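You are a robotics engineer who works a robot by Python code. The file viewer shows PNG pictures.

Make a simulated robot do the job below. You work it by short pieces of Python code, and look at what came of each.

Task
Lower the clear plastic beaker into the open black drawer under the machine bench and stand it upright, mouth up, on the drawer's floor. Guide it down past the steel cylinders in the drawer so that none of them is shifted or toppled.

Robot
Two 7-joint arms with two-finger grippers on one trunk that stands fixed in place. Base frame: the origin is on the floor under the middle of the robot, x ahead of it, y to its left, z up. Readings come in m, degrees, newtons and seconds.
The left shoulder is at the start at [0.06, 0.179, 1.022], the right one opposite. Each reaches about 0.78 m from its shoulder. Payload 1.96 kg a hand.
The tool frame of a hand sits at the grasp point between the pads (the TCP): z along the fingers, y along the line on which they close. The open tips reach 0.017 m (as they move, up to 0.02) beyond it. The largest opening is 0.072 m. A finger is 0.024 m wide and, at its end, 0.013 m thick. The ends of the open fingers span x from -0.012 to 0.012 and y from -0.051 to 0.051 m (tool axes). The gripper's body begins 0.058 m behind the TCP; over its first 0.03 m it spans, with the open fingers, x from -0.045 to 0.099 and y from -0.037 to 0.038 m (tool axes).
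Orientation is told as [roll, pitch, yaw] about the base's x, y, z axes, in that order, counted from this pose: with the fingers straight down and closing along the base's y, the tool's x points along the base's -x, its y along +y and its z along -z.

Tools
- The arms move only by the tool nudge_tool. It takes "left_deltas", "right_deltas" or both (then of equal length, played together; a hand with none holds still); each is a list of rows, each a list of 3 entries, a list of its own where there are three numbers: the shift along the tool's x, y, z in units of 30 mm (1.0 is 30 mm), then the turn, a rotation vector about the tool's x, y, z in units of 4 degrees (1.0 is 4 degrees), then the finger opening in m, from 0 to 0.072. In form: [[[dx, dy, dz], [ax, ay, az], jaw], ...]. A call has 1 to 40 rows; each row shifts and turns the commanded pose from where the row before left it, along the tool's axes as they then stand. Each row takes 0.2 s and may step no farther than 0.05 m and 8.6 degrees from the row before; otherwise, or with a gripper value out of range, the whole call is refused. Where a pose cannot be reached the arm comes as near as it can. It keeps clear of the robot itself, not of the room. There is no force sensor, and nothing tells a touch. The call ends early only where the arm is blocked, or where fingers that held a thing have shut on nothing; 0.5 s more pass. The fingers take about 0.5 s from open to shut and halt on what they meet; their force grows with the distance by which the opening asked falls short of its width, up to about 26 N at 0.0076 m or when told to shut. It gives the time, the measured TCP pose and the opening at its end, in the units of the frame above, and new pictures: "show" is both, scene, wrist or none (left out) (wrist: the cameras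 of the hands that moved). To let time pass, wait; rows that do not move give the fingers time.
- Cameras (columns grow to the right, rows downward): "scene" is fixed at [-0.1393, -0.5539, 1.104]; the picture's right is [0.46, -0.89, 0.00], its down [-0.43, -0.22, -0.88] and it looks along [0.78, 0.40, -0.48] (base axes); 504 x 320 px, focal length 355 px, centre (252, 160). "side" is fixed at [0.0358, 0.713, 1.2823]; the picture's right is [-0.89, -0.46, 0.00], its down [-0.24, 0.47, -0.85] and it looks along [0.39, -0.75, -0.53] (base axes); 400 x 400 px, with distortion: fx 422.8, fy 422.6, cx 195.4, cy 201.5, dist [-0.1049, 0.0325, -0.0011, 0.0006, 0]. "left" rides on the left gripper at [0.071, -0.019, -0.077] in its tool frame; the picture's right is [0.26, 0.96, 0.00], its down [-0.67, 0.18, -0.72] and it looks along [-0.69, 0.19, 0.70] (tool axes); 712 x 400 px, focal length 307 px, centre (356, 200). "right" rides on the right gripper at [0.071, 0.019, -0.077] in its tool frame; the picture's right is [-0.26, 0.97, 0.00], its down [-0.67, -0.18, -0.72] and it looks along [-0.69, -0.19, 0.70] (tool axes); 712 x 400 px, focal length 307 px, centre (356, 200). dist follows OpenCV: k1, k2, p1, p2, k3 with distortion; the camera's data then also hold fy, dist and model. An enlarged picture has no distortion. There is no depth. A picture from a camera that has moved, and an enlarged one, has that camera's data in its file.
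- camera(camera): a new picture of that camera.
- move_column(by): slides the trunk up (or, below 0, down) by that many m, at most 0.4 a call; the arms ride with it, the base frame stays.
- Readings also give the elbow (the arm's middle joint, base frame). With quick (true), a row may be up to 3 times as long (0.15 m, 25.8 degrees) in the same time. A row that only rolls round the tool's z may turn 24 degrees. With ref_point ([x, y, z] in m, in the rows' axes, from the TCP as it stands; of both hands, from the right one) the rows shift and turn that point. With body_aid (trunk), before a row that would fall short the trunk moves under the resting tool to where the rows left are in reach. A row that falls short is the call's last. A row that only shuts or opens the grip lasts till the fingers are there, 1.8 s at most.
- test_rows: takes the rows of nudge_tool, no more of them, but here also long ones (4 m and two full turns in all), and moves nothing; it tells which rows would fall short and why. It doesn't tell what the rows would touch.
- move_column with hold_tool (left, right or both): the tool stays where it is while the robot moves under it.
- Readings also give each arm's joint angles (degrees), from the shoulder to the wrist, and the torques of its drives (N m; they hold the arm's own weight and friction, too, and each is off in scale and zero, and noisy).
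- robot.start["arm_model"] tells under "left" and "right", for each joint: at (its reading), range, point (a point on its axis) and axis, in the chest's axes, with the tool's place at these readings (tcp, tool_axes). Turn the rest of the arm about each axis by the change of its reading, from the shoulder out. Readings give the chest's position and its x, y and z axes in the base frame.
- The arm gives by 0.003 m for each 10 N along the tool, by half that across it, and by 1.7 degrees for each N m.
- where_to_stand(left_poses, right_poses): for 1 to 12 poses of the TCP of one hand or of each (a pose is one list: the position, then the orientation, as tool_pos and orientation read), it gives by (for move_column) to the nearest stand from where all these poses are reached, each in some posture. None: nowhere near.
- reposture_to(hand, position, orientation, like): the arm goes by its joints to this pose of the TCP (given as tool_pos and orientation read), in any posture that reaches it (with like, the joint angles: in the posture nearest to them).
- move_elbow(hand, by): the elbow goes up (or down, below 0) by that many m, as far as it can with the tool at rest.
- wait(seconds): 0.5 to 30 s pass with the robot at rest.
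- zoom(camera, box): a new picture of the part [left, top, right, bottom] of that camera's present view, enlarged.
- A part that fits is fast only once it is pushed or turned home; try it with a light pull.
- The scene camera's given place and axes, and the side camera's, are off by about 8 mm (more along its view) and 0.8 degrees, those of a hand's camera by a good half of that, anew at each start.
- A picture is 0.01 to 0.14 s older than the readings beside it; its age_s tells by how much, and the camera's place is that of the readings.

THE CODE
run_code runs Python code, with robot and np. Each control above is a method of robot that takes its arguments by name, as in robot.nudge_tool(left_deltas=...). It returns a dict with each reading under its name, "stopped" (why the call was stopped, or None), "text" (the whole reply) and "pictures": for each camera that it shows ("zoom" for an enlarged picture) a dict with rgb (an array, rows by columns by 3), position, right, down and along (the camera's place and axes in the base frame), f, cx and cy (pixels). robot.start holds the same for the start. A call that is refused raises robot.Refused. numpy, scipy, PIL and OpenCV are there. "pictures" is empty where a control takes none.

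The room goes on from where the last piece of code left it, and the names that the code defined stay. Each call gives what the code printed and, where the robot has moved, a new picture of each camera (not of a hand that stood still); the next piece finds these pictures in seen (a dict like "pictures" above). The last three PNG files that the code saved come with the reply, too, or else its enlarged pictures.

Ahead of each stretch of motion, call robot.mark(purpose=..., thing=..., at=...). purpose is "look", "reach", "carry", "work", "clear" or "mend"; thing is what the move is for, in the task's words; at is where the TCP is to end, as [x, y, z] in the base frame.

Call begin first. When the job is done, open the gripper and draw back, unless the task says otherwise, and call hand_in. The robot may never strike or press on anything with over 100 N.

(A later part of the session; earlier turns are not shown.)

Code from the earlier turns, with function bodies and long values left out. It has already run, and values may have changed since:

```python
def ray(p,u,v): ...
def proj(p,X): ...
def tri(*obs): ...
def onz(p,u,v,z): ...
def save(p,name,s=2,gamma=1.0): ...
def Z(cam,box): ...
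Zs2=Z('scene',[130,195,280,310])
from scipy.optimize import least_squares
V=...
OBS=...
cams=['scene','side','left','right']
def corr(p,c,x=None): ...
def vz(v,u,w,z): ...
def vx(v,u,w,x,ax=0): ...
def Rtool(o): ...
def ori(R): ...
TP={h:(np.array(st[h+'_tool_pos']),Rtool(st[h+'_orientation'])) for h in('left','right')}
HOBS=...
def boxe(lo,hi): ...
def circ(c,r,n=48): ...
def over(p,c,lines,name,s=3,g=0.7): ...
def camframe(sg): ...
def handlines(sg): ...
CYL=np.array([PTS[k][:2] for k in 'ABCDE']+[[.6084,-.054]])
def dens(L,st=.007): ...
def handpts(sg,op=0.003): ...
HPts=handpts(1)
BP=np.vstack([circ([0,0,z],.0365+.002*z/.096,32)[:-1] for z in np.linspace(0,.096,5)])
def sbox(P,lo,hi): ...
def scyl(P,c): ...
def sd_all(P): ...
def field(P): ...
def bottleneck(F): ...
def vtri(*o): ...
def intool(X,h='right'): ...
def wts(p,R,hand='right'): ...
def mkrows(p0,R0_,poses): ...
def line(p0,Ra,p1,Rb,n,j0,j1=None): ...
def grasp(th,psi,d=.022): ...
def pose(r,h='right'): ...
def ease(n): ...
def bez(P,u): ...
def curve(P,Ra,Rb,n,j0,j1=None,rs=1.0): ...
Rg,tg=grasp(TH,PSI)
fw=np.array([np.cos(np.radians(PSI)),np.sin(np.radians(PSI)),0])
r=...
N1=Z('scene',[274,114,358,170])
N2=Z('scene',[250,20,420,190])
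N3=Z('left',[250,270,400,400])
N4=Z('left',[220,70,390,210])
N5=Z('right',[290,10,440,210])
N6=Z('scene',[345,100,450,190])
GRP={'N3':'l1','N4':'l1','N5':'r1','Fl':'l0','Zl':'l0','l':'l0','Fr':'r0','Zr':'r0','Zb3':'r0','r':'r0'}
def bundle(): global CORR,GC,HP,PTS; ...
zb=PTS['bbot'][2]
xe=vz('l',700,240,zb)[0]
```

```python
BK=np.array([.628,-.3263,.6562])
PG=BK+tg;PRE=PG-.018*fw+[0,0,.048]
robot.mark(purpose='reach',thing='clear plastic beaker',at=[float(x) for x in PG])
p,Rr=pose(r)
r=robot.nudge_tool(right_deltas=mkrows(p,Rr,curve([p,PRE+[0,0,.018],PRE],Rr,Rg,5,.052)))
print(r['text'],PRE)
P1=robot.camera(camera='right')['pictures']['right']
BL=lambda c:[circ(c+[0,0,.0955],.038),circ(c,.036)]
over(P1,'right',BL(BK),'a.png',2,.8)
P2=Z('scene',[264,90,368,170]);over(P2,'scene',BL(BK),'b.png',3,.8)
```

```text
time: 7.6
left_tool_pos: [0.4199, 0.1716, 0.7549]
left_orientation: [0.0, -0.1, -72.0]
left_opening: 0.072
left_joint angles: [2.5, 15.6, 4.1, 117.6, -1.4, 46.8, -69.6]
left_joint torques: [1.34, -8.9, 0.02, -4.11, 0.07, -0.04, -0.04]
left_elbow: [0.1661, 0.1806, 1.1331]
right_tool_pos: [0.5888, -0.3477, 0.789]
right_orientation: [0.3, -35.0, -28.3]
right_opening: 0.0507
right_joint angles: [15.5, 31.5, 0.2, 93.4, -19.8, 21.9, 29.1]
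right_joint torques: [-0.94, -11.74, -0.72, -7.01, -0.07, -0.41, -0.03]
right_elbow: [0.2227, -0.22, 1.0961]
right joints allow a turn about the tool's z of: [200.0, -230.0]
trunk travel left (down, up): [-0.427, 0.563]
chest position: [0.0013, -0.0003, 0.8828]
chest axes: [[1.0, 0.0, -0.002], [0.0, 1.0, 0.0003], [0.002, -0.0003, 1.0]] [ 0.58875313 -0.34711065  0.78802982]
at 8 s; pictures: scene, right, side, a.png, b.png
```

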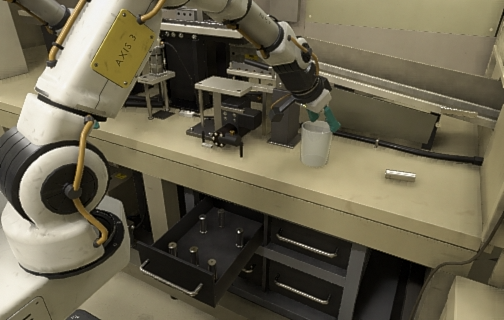

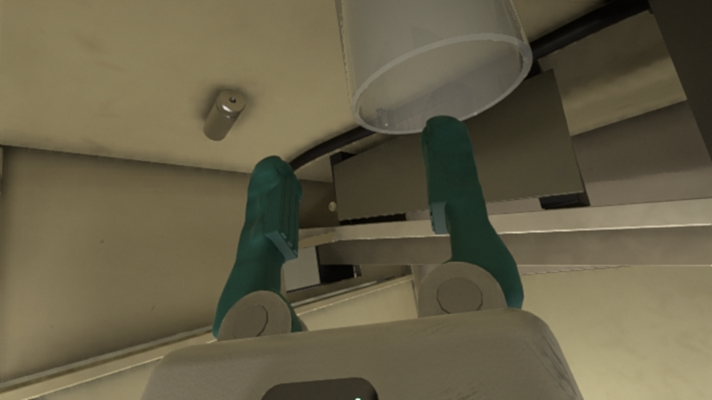

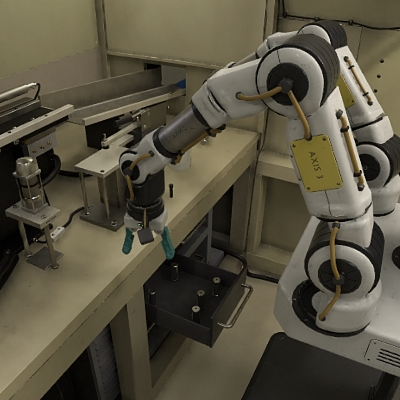

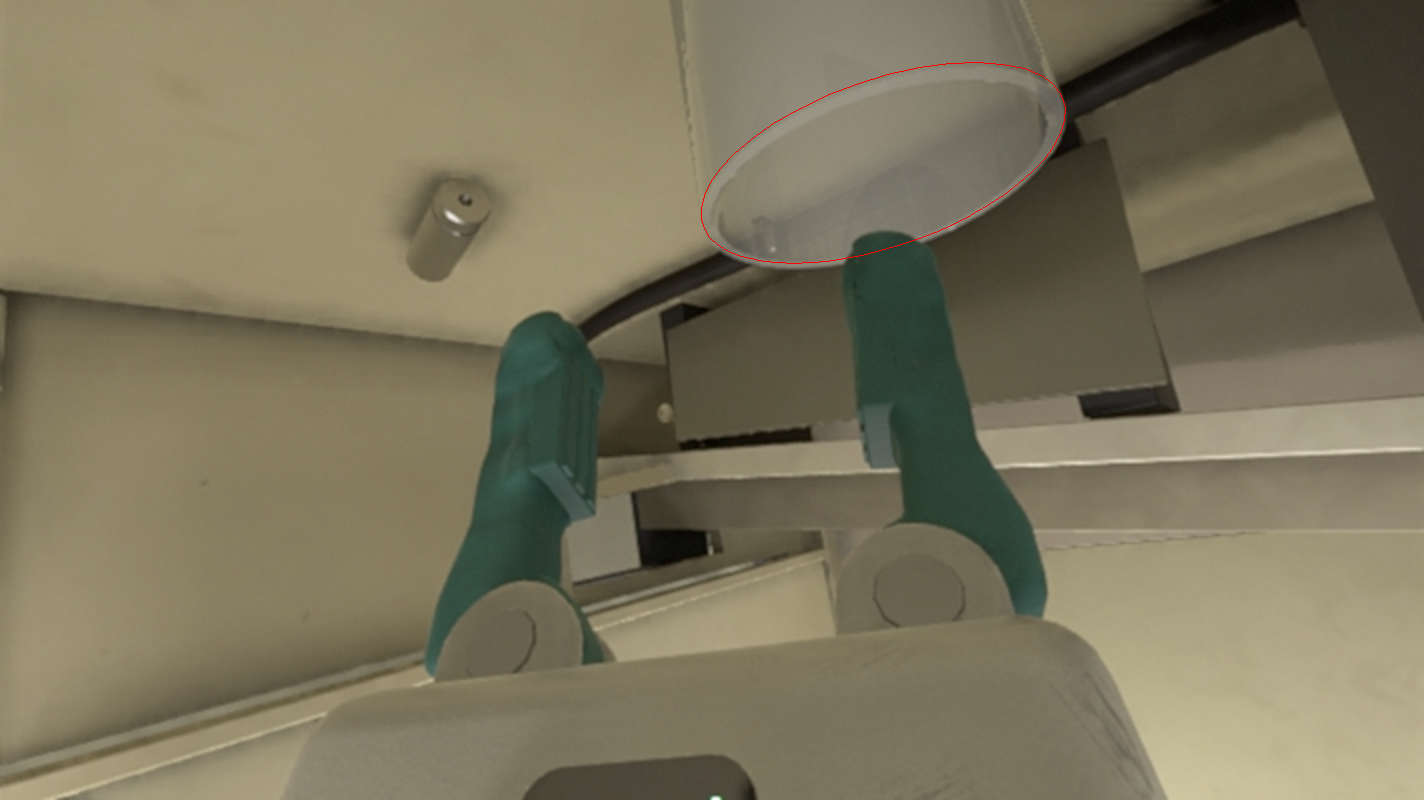

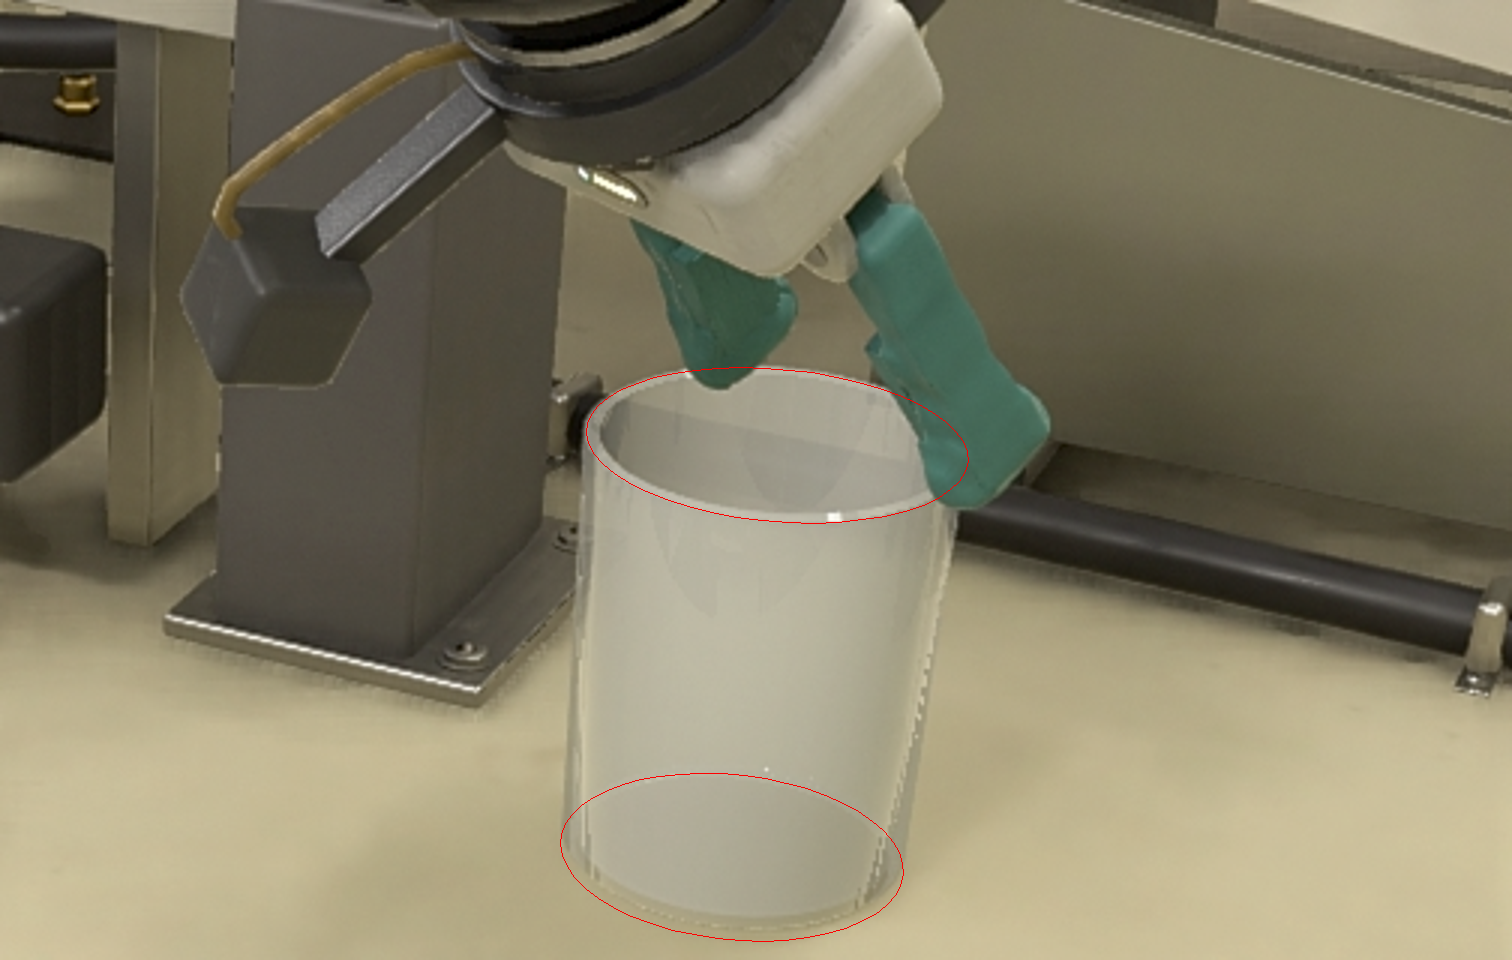

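```python
BK=np.array([.6285,-.3262,.6565]);PG=BK+tg+.0005*Rg[:,1]
p,Rr=pose(r);p=(p+PRE)/2
ps=curve([p,PG],Rg,Rg,4,.052)+[(PG,Rg,0.0)]
r=robot.nudge_tool(right_deltas=mkrows(p,Rg,ps))
print(r['text'],PG)
P1=robot.camera(camera='right')['pictures']['right']
over(P1,'right',BL(BK),'a.png',2,.8)
P2=Z('scene',[264,100,368,175]);over(P2,'scene',BL(BK),'b.png',3,.8)
```

```text
time: 10.1
left_tool_pos: [0.4198, 0.1715, 0.755]
left_orientation: [0.0, -0.1, -72.0]
left_opening: 0.072
left_joint angles: [2.5, 15.6, 4.1, 117.6, -1.4, 46.7, -69.7]
left_joint torques: [1.76, -8.61, -0.03, -4.23, 0.05, 0.0, -0.06]
left_elbow: [0.1663, 0.1805, 1.1337]
right_tool_pos: [0.6056, -0.3553, 0.7405]
right_orientation: [0.2, -34.9, -27.8]
right_opening: 0.0041
right_joint angles: [15.0, 40.2, -1.1, 88.8, -20.1, 17.7, 29.5]
right_joint torques: [-0.77, -13.14, -0.75, -6.1, -0.04, -0.45, -0.05]
right_elbow: [0.2553, -0.2296, 1.067]
right joints allow a turn about the tool's z of: [200.0, -230.0]
trunk travel left (down, up): [-0.427, 0.563]
chest position: [0.0013, -0.0004, 0.8828]
chest axes: [[1.0, 0.0, -0.0021], [0.0, 1.0, 0.0004], [0.0021, -0.0004, 1.0]] [ 0.60538093 -0.35501966  0.74032982]
at 10 s; pictures: scene, right, side, a.png, b.png
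```

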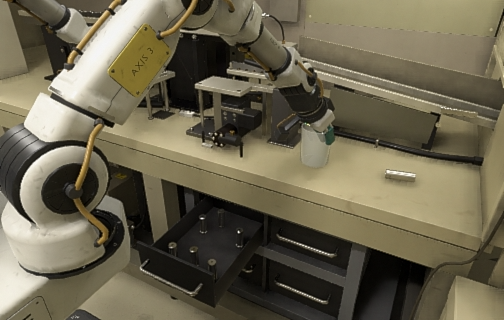

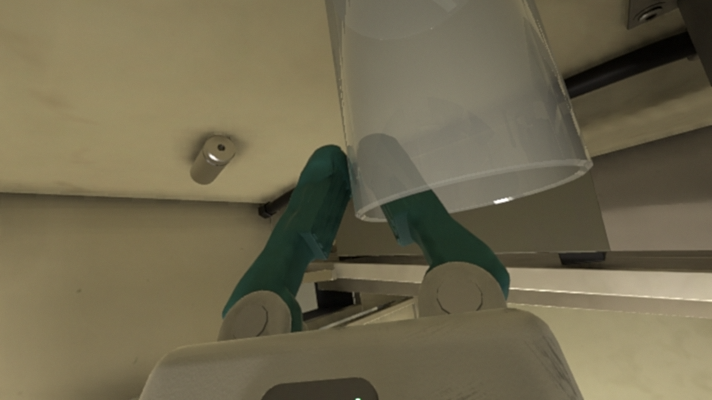

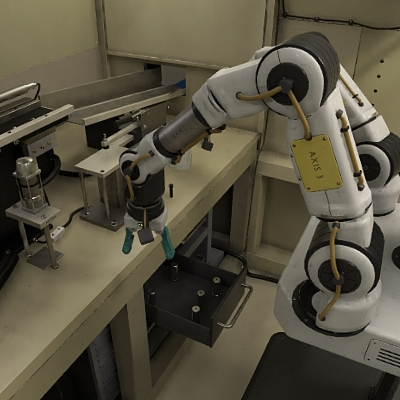

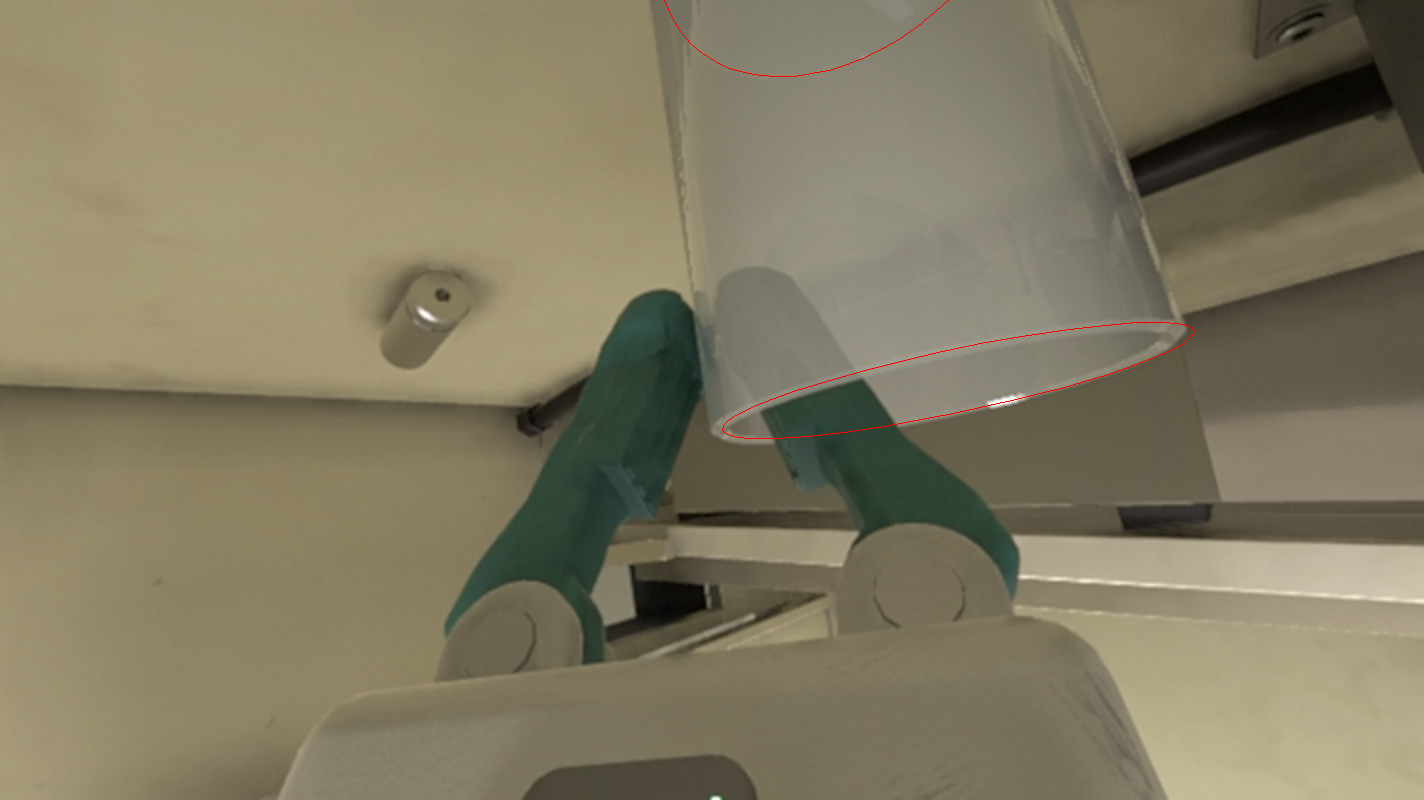

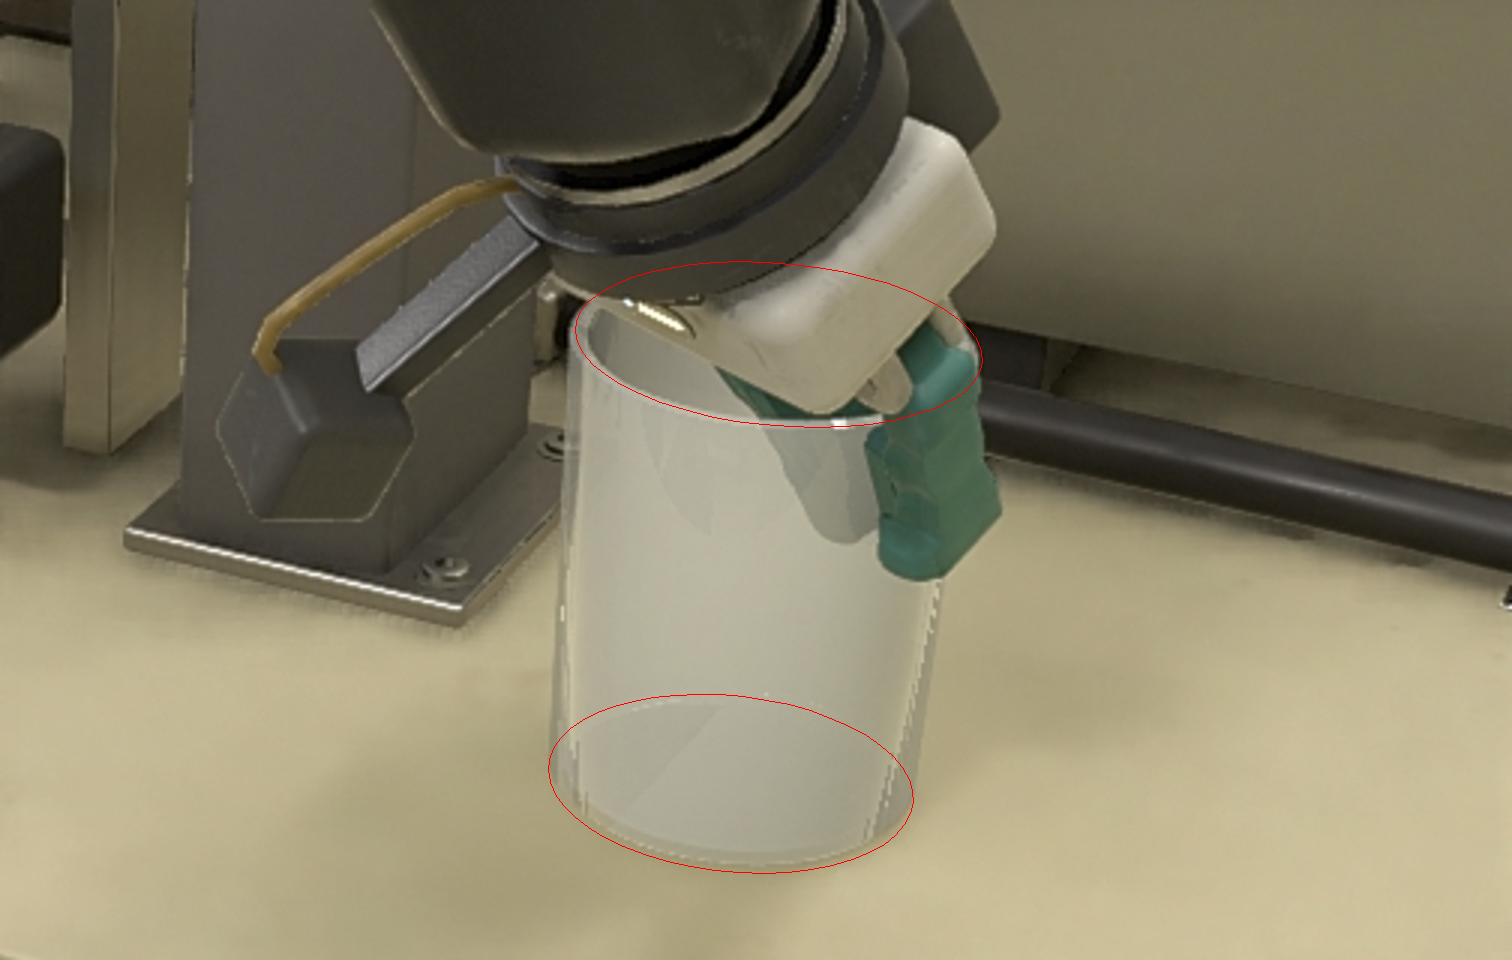

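```python
GOAL=np.array([.501,-.087,.3508])
tg2=PG-BK
robot.mark(purpose='carry',thing='clear plastic beaker',at=[float(x) for x in GOAL+tg2])
C1=np.array([.555,-.30,.692])
r=robot.nudge_tool(right_deltas=mkrows(PG,Rg,curve([PG,PG+[0,0,.035],C1+tg2],Rg,Rg,6,0)))
print(r['text'],C1+tg2)
P3=robot.camera(camera='right')['pictures']['right']
over(P3,'right',BL(C1),'a.png',2,.8)
P2=Z('scene',[244,100,348,180]);over(P2,'scene',BL(C1),'b.png',3,.8)
```

```text
time: 11.7
left_tool_pos: [0.4197, 0.1717, 0.7549]
left_orientation: [0.0, -0.1, -72.0]
left_opening: 0.072
left_joint angles: [2.5, 15.6, 4.1, 117.5, -1.4, 46.8, -69.6]
left_joint torques: [1.53, -8.78, 0.19, -4.12, 0.06, -0.06, -0.03]
left_elbow: [0.1682, 0.1809, 1.1334]
right_tool_pos: [0.5318, -0.3293, 0.7771]
right_orientation: [0.1, -34.8, -27.7]
right_opening: 0.0041
right_joint angles: [10.4, 22.2, -5.3, 110.6, -22.1, 14.1, 32.9]
right_joint torques: [-0.6, -9.94, -0.8, -6.63, 0.0, -0.45, -0.04]
right_elbow: [0.1883, -0.2035, 1.118]
right joints allow a turn about the tool's z of: [210.0, -240.0]
trunk travel left (down, up): [-0.427, 0.563]
chest position: [0.001, -0.0002, 0.8828]
chest axes: [[1.0, 0.0, -0.0017], [0.0, 1.0, 0.0002], [0.0017, -0.0002, 1.0]] [ 0.53188093 -0.32881966  0.77582982]
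at 12 s; pictures: scene, right, side, a.png, b.png
```

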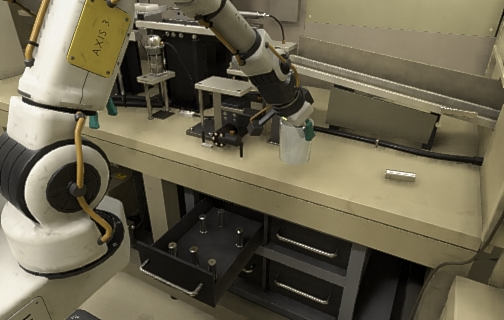

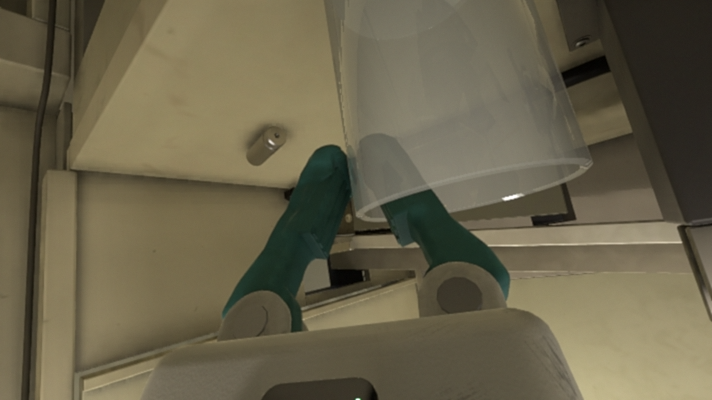

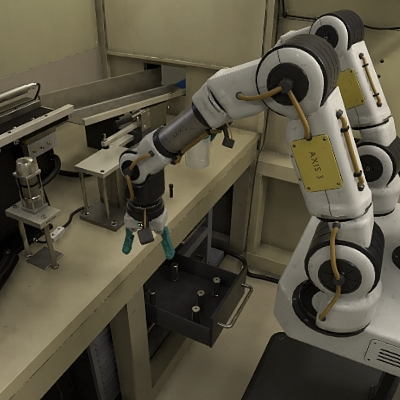

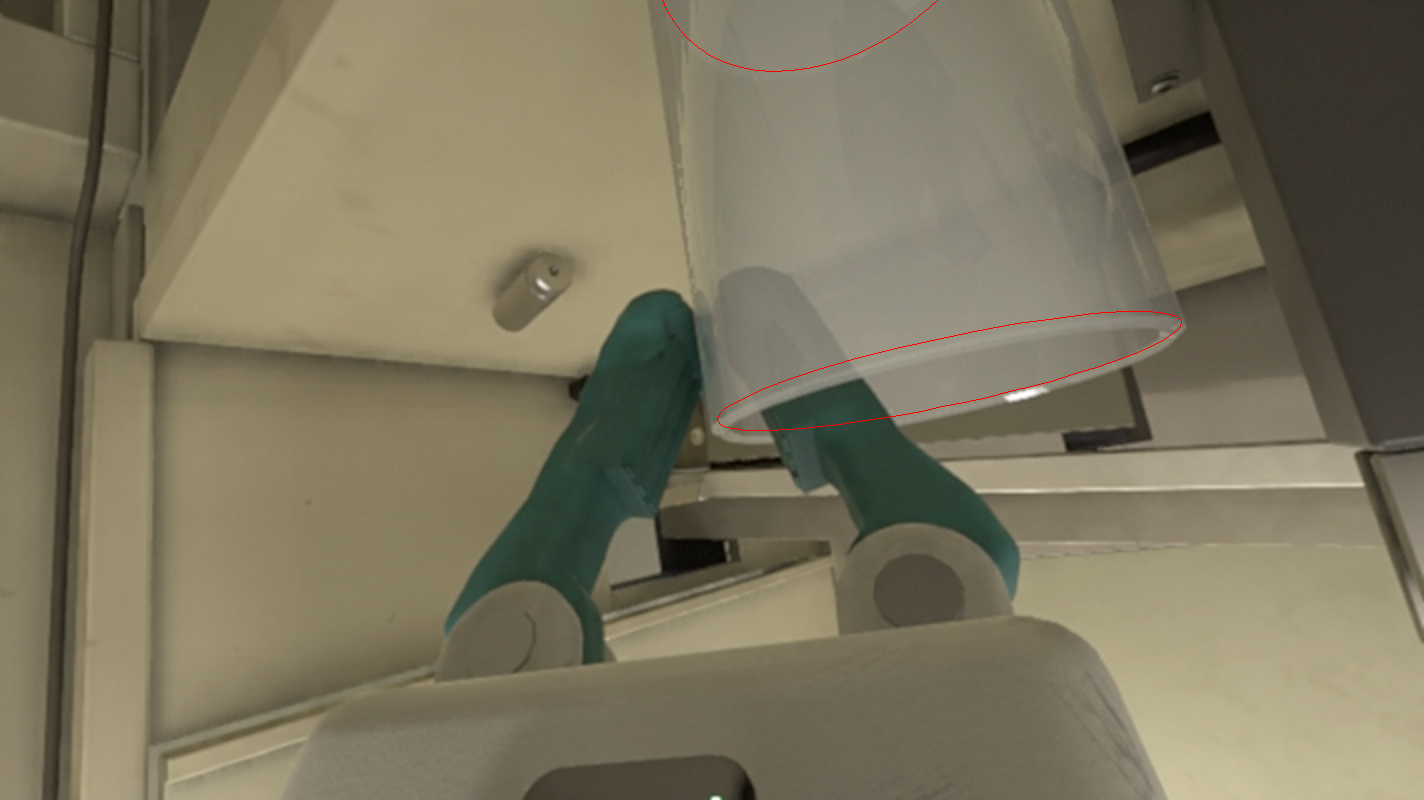

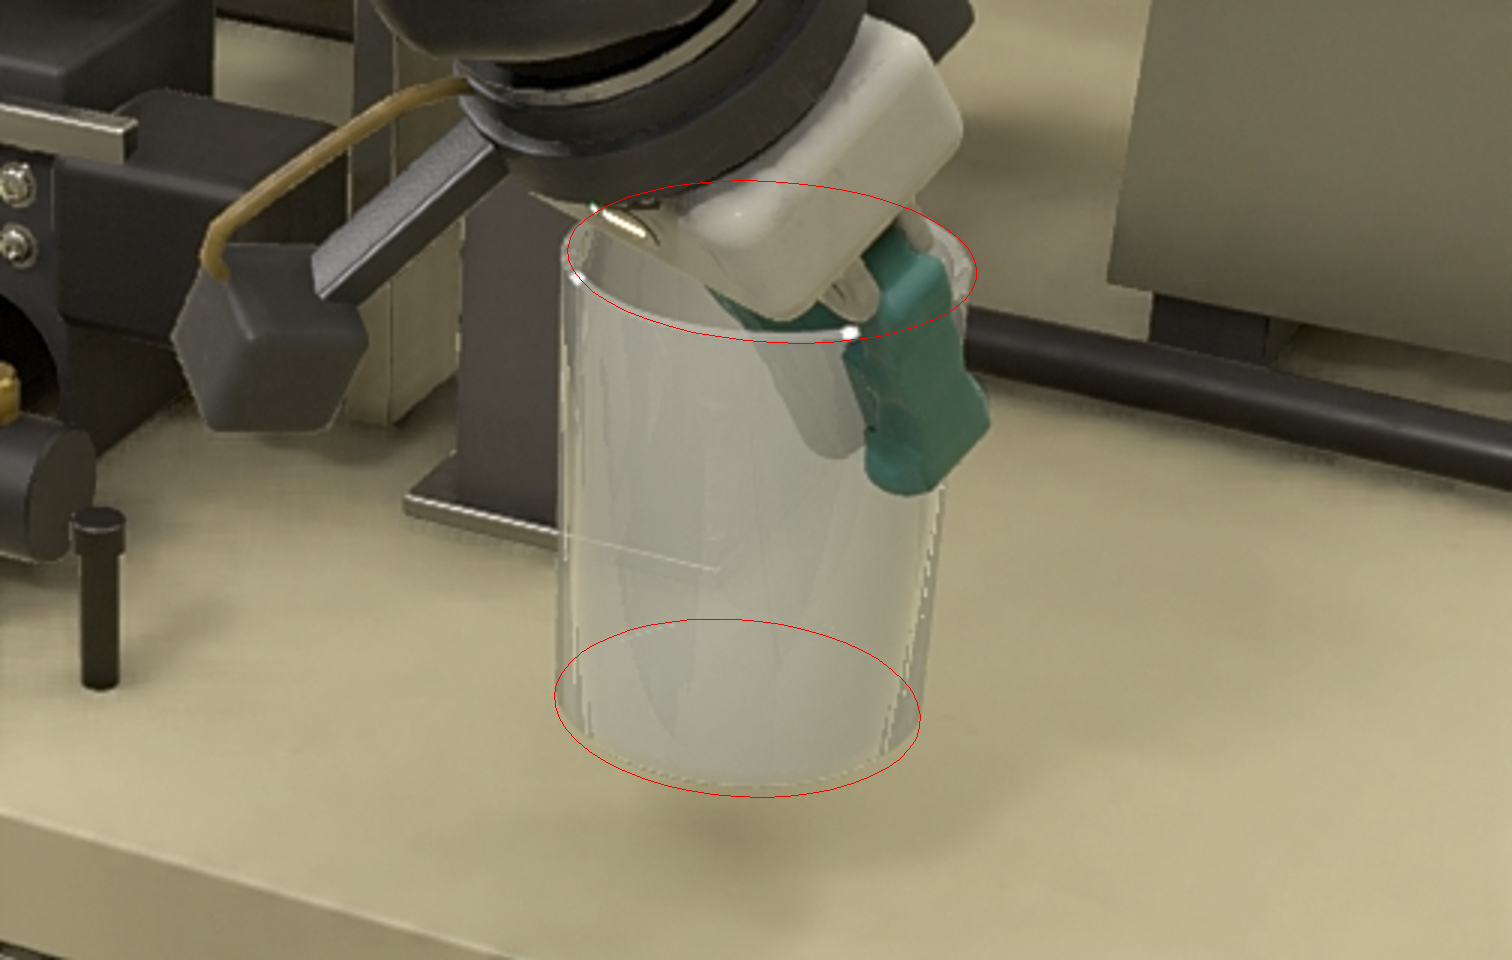

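```python
CYL=np.array([PTS[k][:2] for k in 'ABCDE']+[[.6019,-.0543]])
def scyl(P,c):
    a=np.linalg.norm(P[...,:2]-c,axis=-1)-.011;b=P[...,2]-.415
    return np.hypot(np.maximum(a,0),np.maximum(b,0))+np.minimum(np.maximum(a,b),0)
def sd_all(P):
    d={'bench':sbox(P,[.4985,-.8,.551],[1.3,1,.6565]),'front':sbox(P,[.334,-.203,.335],[.343,.034,.462]),'wR':sbox(P,[.34,-.201,.335],[.69,-.196,.417]),'wL':sbox(P,[.34,.026,.335],[.69,.031,.417])}
    for k,c in zip('ABCDEF',CYL): d[k]=scyl(P,c)
    return d
def clr(P):
    d={k:round(float(v.min()),3) for k,v in sd_all(P).items()};return sorted(d.items(),key=lambda x:x[1])[:2]
from scipy.interpolate import PchipInterpolator
def spl(W,n):
    W=np.array(W,float);s=np.r_[0,np.cumsum(np.linalg.norm(np.diff(W,axis=0),axis=1))];return PchipInterpolator(s/s[-1],W)(ease(n))
C2=np.array([.436,-.097,.458])
path1=spl([C1,[.48,-.265,.692],[.435,-.22,.672],[.424,-.165,.60],[.424,-.115,.51],C2],15)
C3=GOAL+[0,0,.018]
path2=spl([C2,[.455,-.093,.440],[.476,-.09,.435],[.494,-.088,.423],[.501,-.087,.40],C3],11)
for c in list(path1)+list(path2)+[GOAL]: print(c.round(3),'beaker',clr(c+BP),'hand',clr(c+tg2+HPts@Rg.T))
print(robot.test_rows(right_deltas=mkrows(C1+tg2,Rg,[(c+tg2,Rg,0) for c in list(path1)+list(path2)+[GOAL]]))['text'])
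Q=Z('scene',[130,195,280,310]);print(np.abs(Q['rgb'].astype(int)-Zs2['rgb']).mean())
CL=[circ([*c,z],.011) for c in CYL for z in(.3508,.415)]
over(Q,'scene',CL+BL(GOAL),'a.png',3,.6)
```

```text
[ 0.542 -0.296  0.692] beaker [('bench', 0.035), ('wR', 0.281)] hand [('bench', 0.096), ('front', 0.337)]
[ 0.524 -0.289  0.692] beaker [('bench', 0.035), ('wR', 0.28)] hand [('bench', 0.096), ('front', 0.333)]
[ 0.503 -0.279  0.692] beaker [('bench', 0.035), ('front', 0.269)] hand [('bench', 0.097), ('front', 0.329)]
[ 0.48  -0.265  0.692] beaker [('bench', 0.035), ('front', 0.257)] hand [('bench', 0.102), ('front', 0.325)]
[ 0.454 -0.245  0.686] beaker [('bench', 0.031), ('front', 0.239)] hand [('bench', 0.108), ('front', 0.306)]
[ 0.435 -0.221  0.673] beaker [('bench', 0.031), ('front', 0.219)] hand [('bench', 0.108), ('front', 0.284)]
[ 0.429 -0.199  0.651] beaker [('bench', 0.033), ('front', 0.196)] hand [('bench', 0.096), ('front', 0.259)]
[ 0.425 -0.178  0.62 ] beaker [('bench', 0.037), ('front', 0.165)] hand [('bench', 0.08), ('front', 0.226)]
[ 0.424 -0.159  0.59 ] beaker [('bench', 0.037), ('front', 0.136)] hand [('bench', 0.072), ('front', 0.196)]
[ 0.424 -0.141  0.561] beaker [('bench', 0.036), ('front', 0.109)] hand [('bench', 0.072), ('front', 0.168)]
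[ 0.424 -0.126  0.534] beaker [('bench', 0.036), ('front', 0.085)] hand [('bench', 0.072), ('front', 0.142)]
[ 0.424 -0.115  0.509] beaker [('bench', 0.036), ('front', 0.065)] hand [('bench', 0.072), ('front', 0.119)]
[ 0.427 -0.106  0.487] beaker [('bench', 0.033), ('front', 0.054)] hand [('bench', 0.068), ('front', 0.102)]
[ 0.432 -0.1    0.47 ] beaker [('bench', 0.028), ('front', 0.053)] hand [('bench', 0.064), ('front', 0.091)]
[ 0.436 -0.097  0.458] beaker [('bench', 0.024), ('B', 0.043)] hand [('bench', 0.062), ('front', 0.085)]
[ 0.44  -0.096  0.453] beaker [('bench', 0.02), ('B', 0.038)] hand [('bench', 0.061), ('front', 0.084)]
[ 0.446 -0.095  0.446] beaker [('bench', 0.017), ('B', 0.031)] hand [('bench', 0.058), ('front', 0.077)]
[ 0.455 -0.093  0.44 ] beaker [('bench', 0.016), ('B', 0.025)] hand [('bench', 0.054), ('front', 0.071)]
[ 0.468 -0.091  0.437] beaker [('bench', 0.018), ('B', 0.022)] hand [('bench', 0.042), ('front', 0.069)]
[ 0.482 -0.089  0.432] beaker [('B', 0.021), ('bench', 0.023)] hand [('bench', 0.028), ('front', 0.067)]
[ 0.494 -0.088  0.423] beaker [('B', 0.025), ('bench', 0.032)] hand [('bench', 0.016), ('front', 0.061)]
[ 0.5   -0.087  0.409] beaker [('B', 0.029), ('D', 0.033)] hand [('bench', 0.01), ('front', 0.051)]
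[ 0.501 -0.087  0.396] beaker [('B', 0.03), ('D', 0.033)] hand [('bench', 0.009), ('front', 0.04)]
[ 0.501 -0.087  0.384] beaker [('B', 0.03), ('D', 0.032)] hand [('bench', 0.013), ('front', 0.032)]
[ 0.501 -0.087  0.375] beaker [('B', 0.03), ('D', 0.032)] hand [('bench', 0.018), ('front', 0.027)]
[ 0.501 -0.087  0.369] beaker [('B', 0.03), ('D', 0.032)] hand [('bench', 0.021), ('front', 0.026)]
[ 0.501 -0.087  0.351] beaker [('B', 0.03), ('D', 0.032)] hand [('front', 0.025), ('bench', 0.031)]
every row is in reach
7.559118716931217
at 12 s; pictures: scene, side, a.png
```

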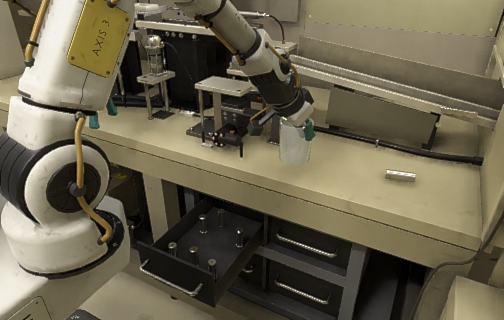

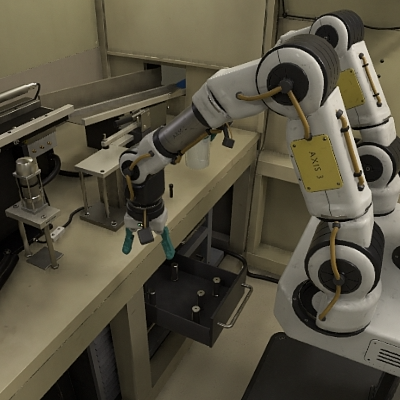

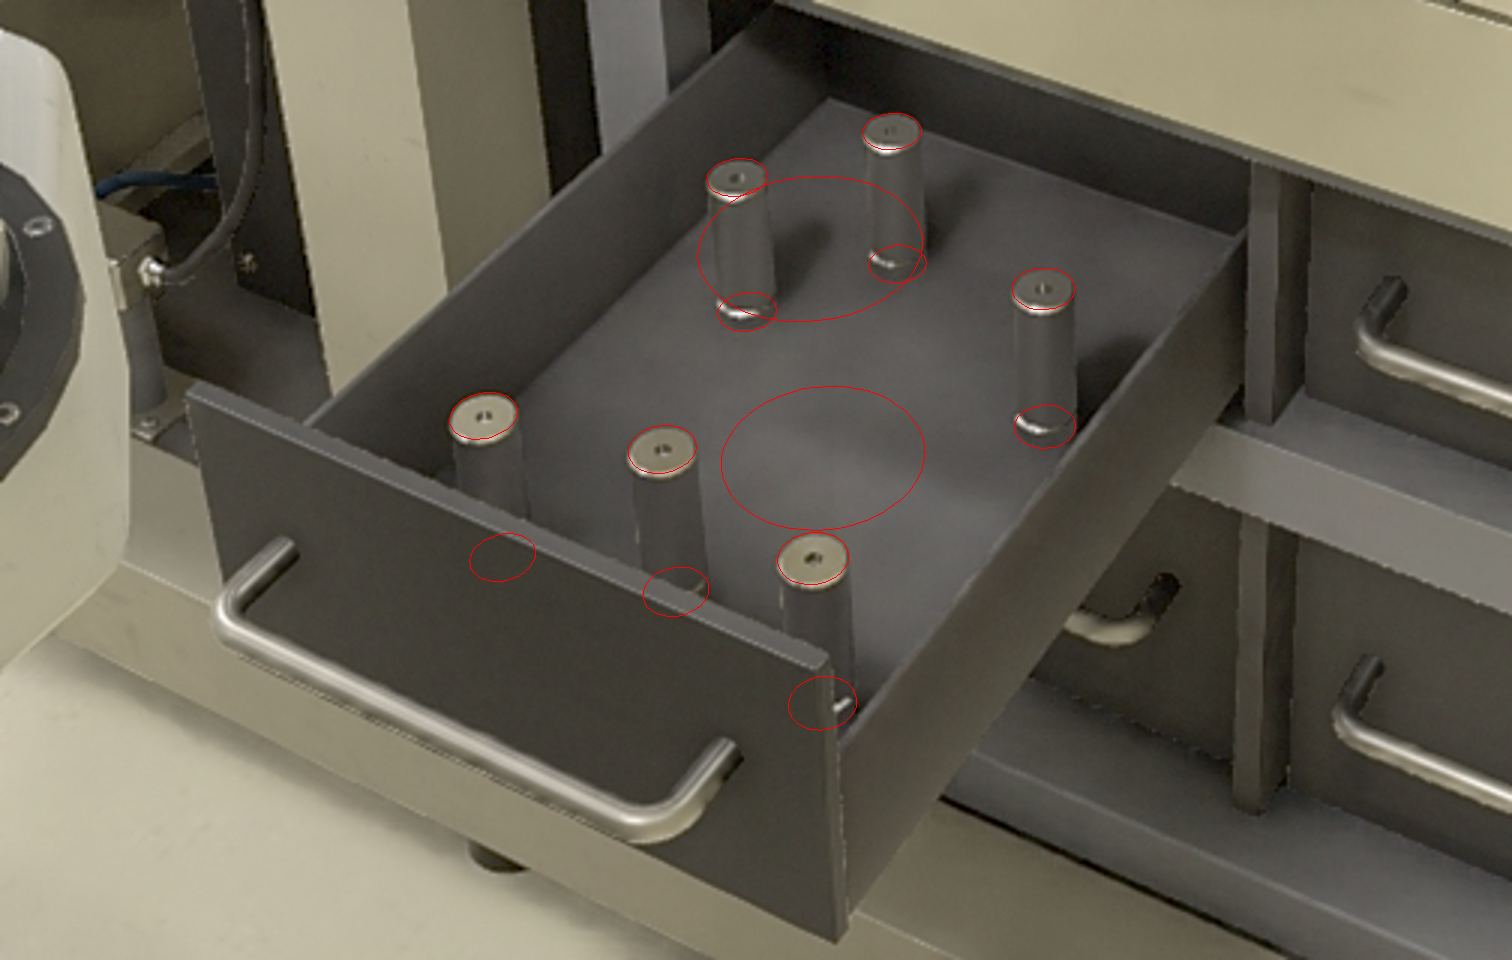

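```python
C2=np.array([.432,-.1,.456])
path1=spl([C1,[.48,-.265,.692],[.435,-.22,.672],[.424,-.165,.60],[.424,-.117,.51],C2],15)
r=robot.nudge_tool(right_deltas=mkrows(C1+tg2,Rg,[(c+tg2,Rg,0) for c in path1]))
print(r['text'],C2+tg2)
def state_lines(r):
    p,Rr=pose(r);M=Rr@Rg.T
    return [p+(l-tg2)@M.T for l in BL(np.zeros(3))]+[p+l@Rr.T for l in handlines(1)]
BE=[np.array([[.4985,y,z] for y in np.linspace(-.4,.1,5)]) for z in(.551,.6565)]
over(Z('left',[220,70,400,280]),'left',CL+BE+state_lines(r),'a.png',2,.6)
over(Z('side',[135,190,285,345]),'side',CL+BE+state_lines(r),'b.png',3,.6)
over(Z('scene',[110,150,270,300]),'scene',CL+BE+state_lines(r),'c.png',3,.6)
```

```text
time: 15.1
left_tool_pos: [0.4198, 0.172, 0.7548]
left_orientation: [0.0, -0.1, -72.0]
left_opening: 0.072
left_joint angles: [2.5, 15.6, 4.1, 117.6, -1.4, 46.8, -69.6]
left_joint torques: [1.53, -8.58, 0.01, -4.23, 0.0, 0.08, -0.04]
left_elbow: [0.1682, 0.1809, 1.1334]
right_tool_pos: [0.4067, -0.1282, 0.5413]
right_orientation: [0.0, -34.8, -27.7]
right_opening: 0.0041
right_joint angles: [-9.1, 55.7, 11.0, 126.3, -130.5, 42.5, 171.9]
right_joint torques: [-0.46, -10.72, -0.03, -1.16, -0.13, 0.51, 0.04]
right_elbow: [0.2968, -0.1348, 1.0082]
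right joints allow a turn about the tool's z of: [10.0, -360.0]
trunk travel left (down, up): [-0.427, 0.563]
chest position: [0.0014, 0.0006, 0.8817]
chest axes: [[1.0, 0.0, -0.002], [0.0, 1.0, -0.0003], [0.002, 0.0003, 1.0]] [ 0.40888093 -0.12881966  0.53982982]
at 15 s; pictures: scene, right, side, a.png, b.png, c.png
```

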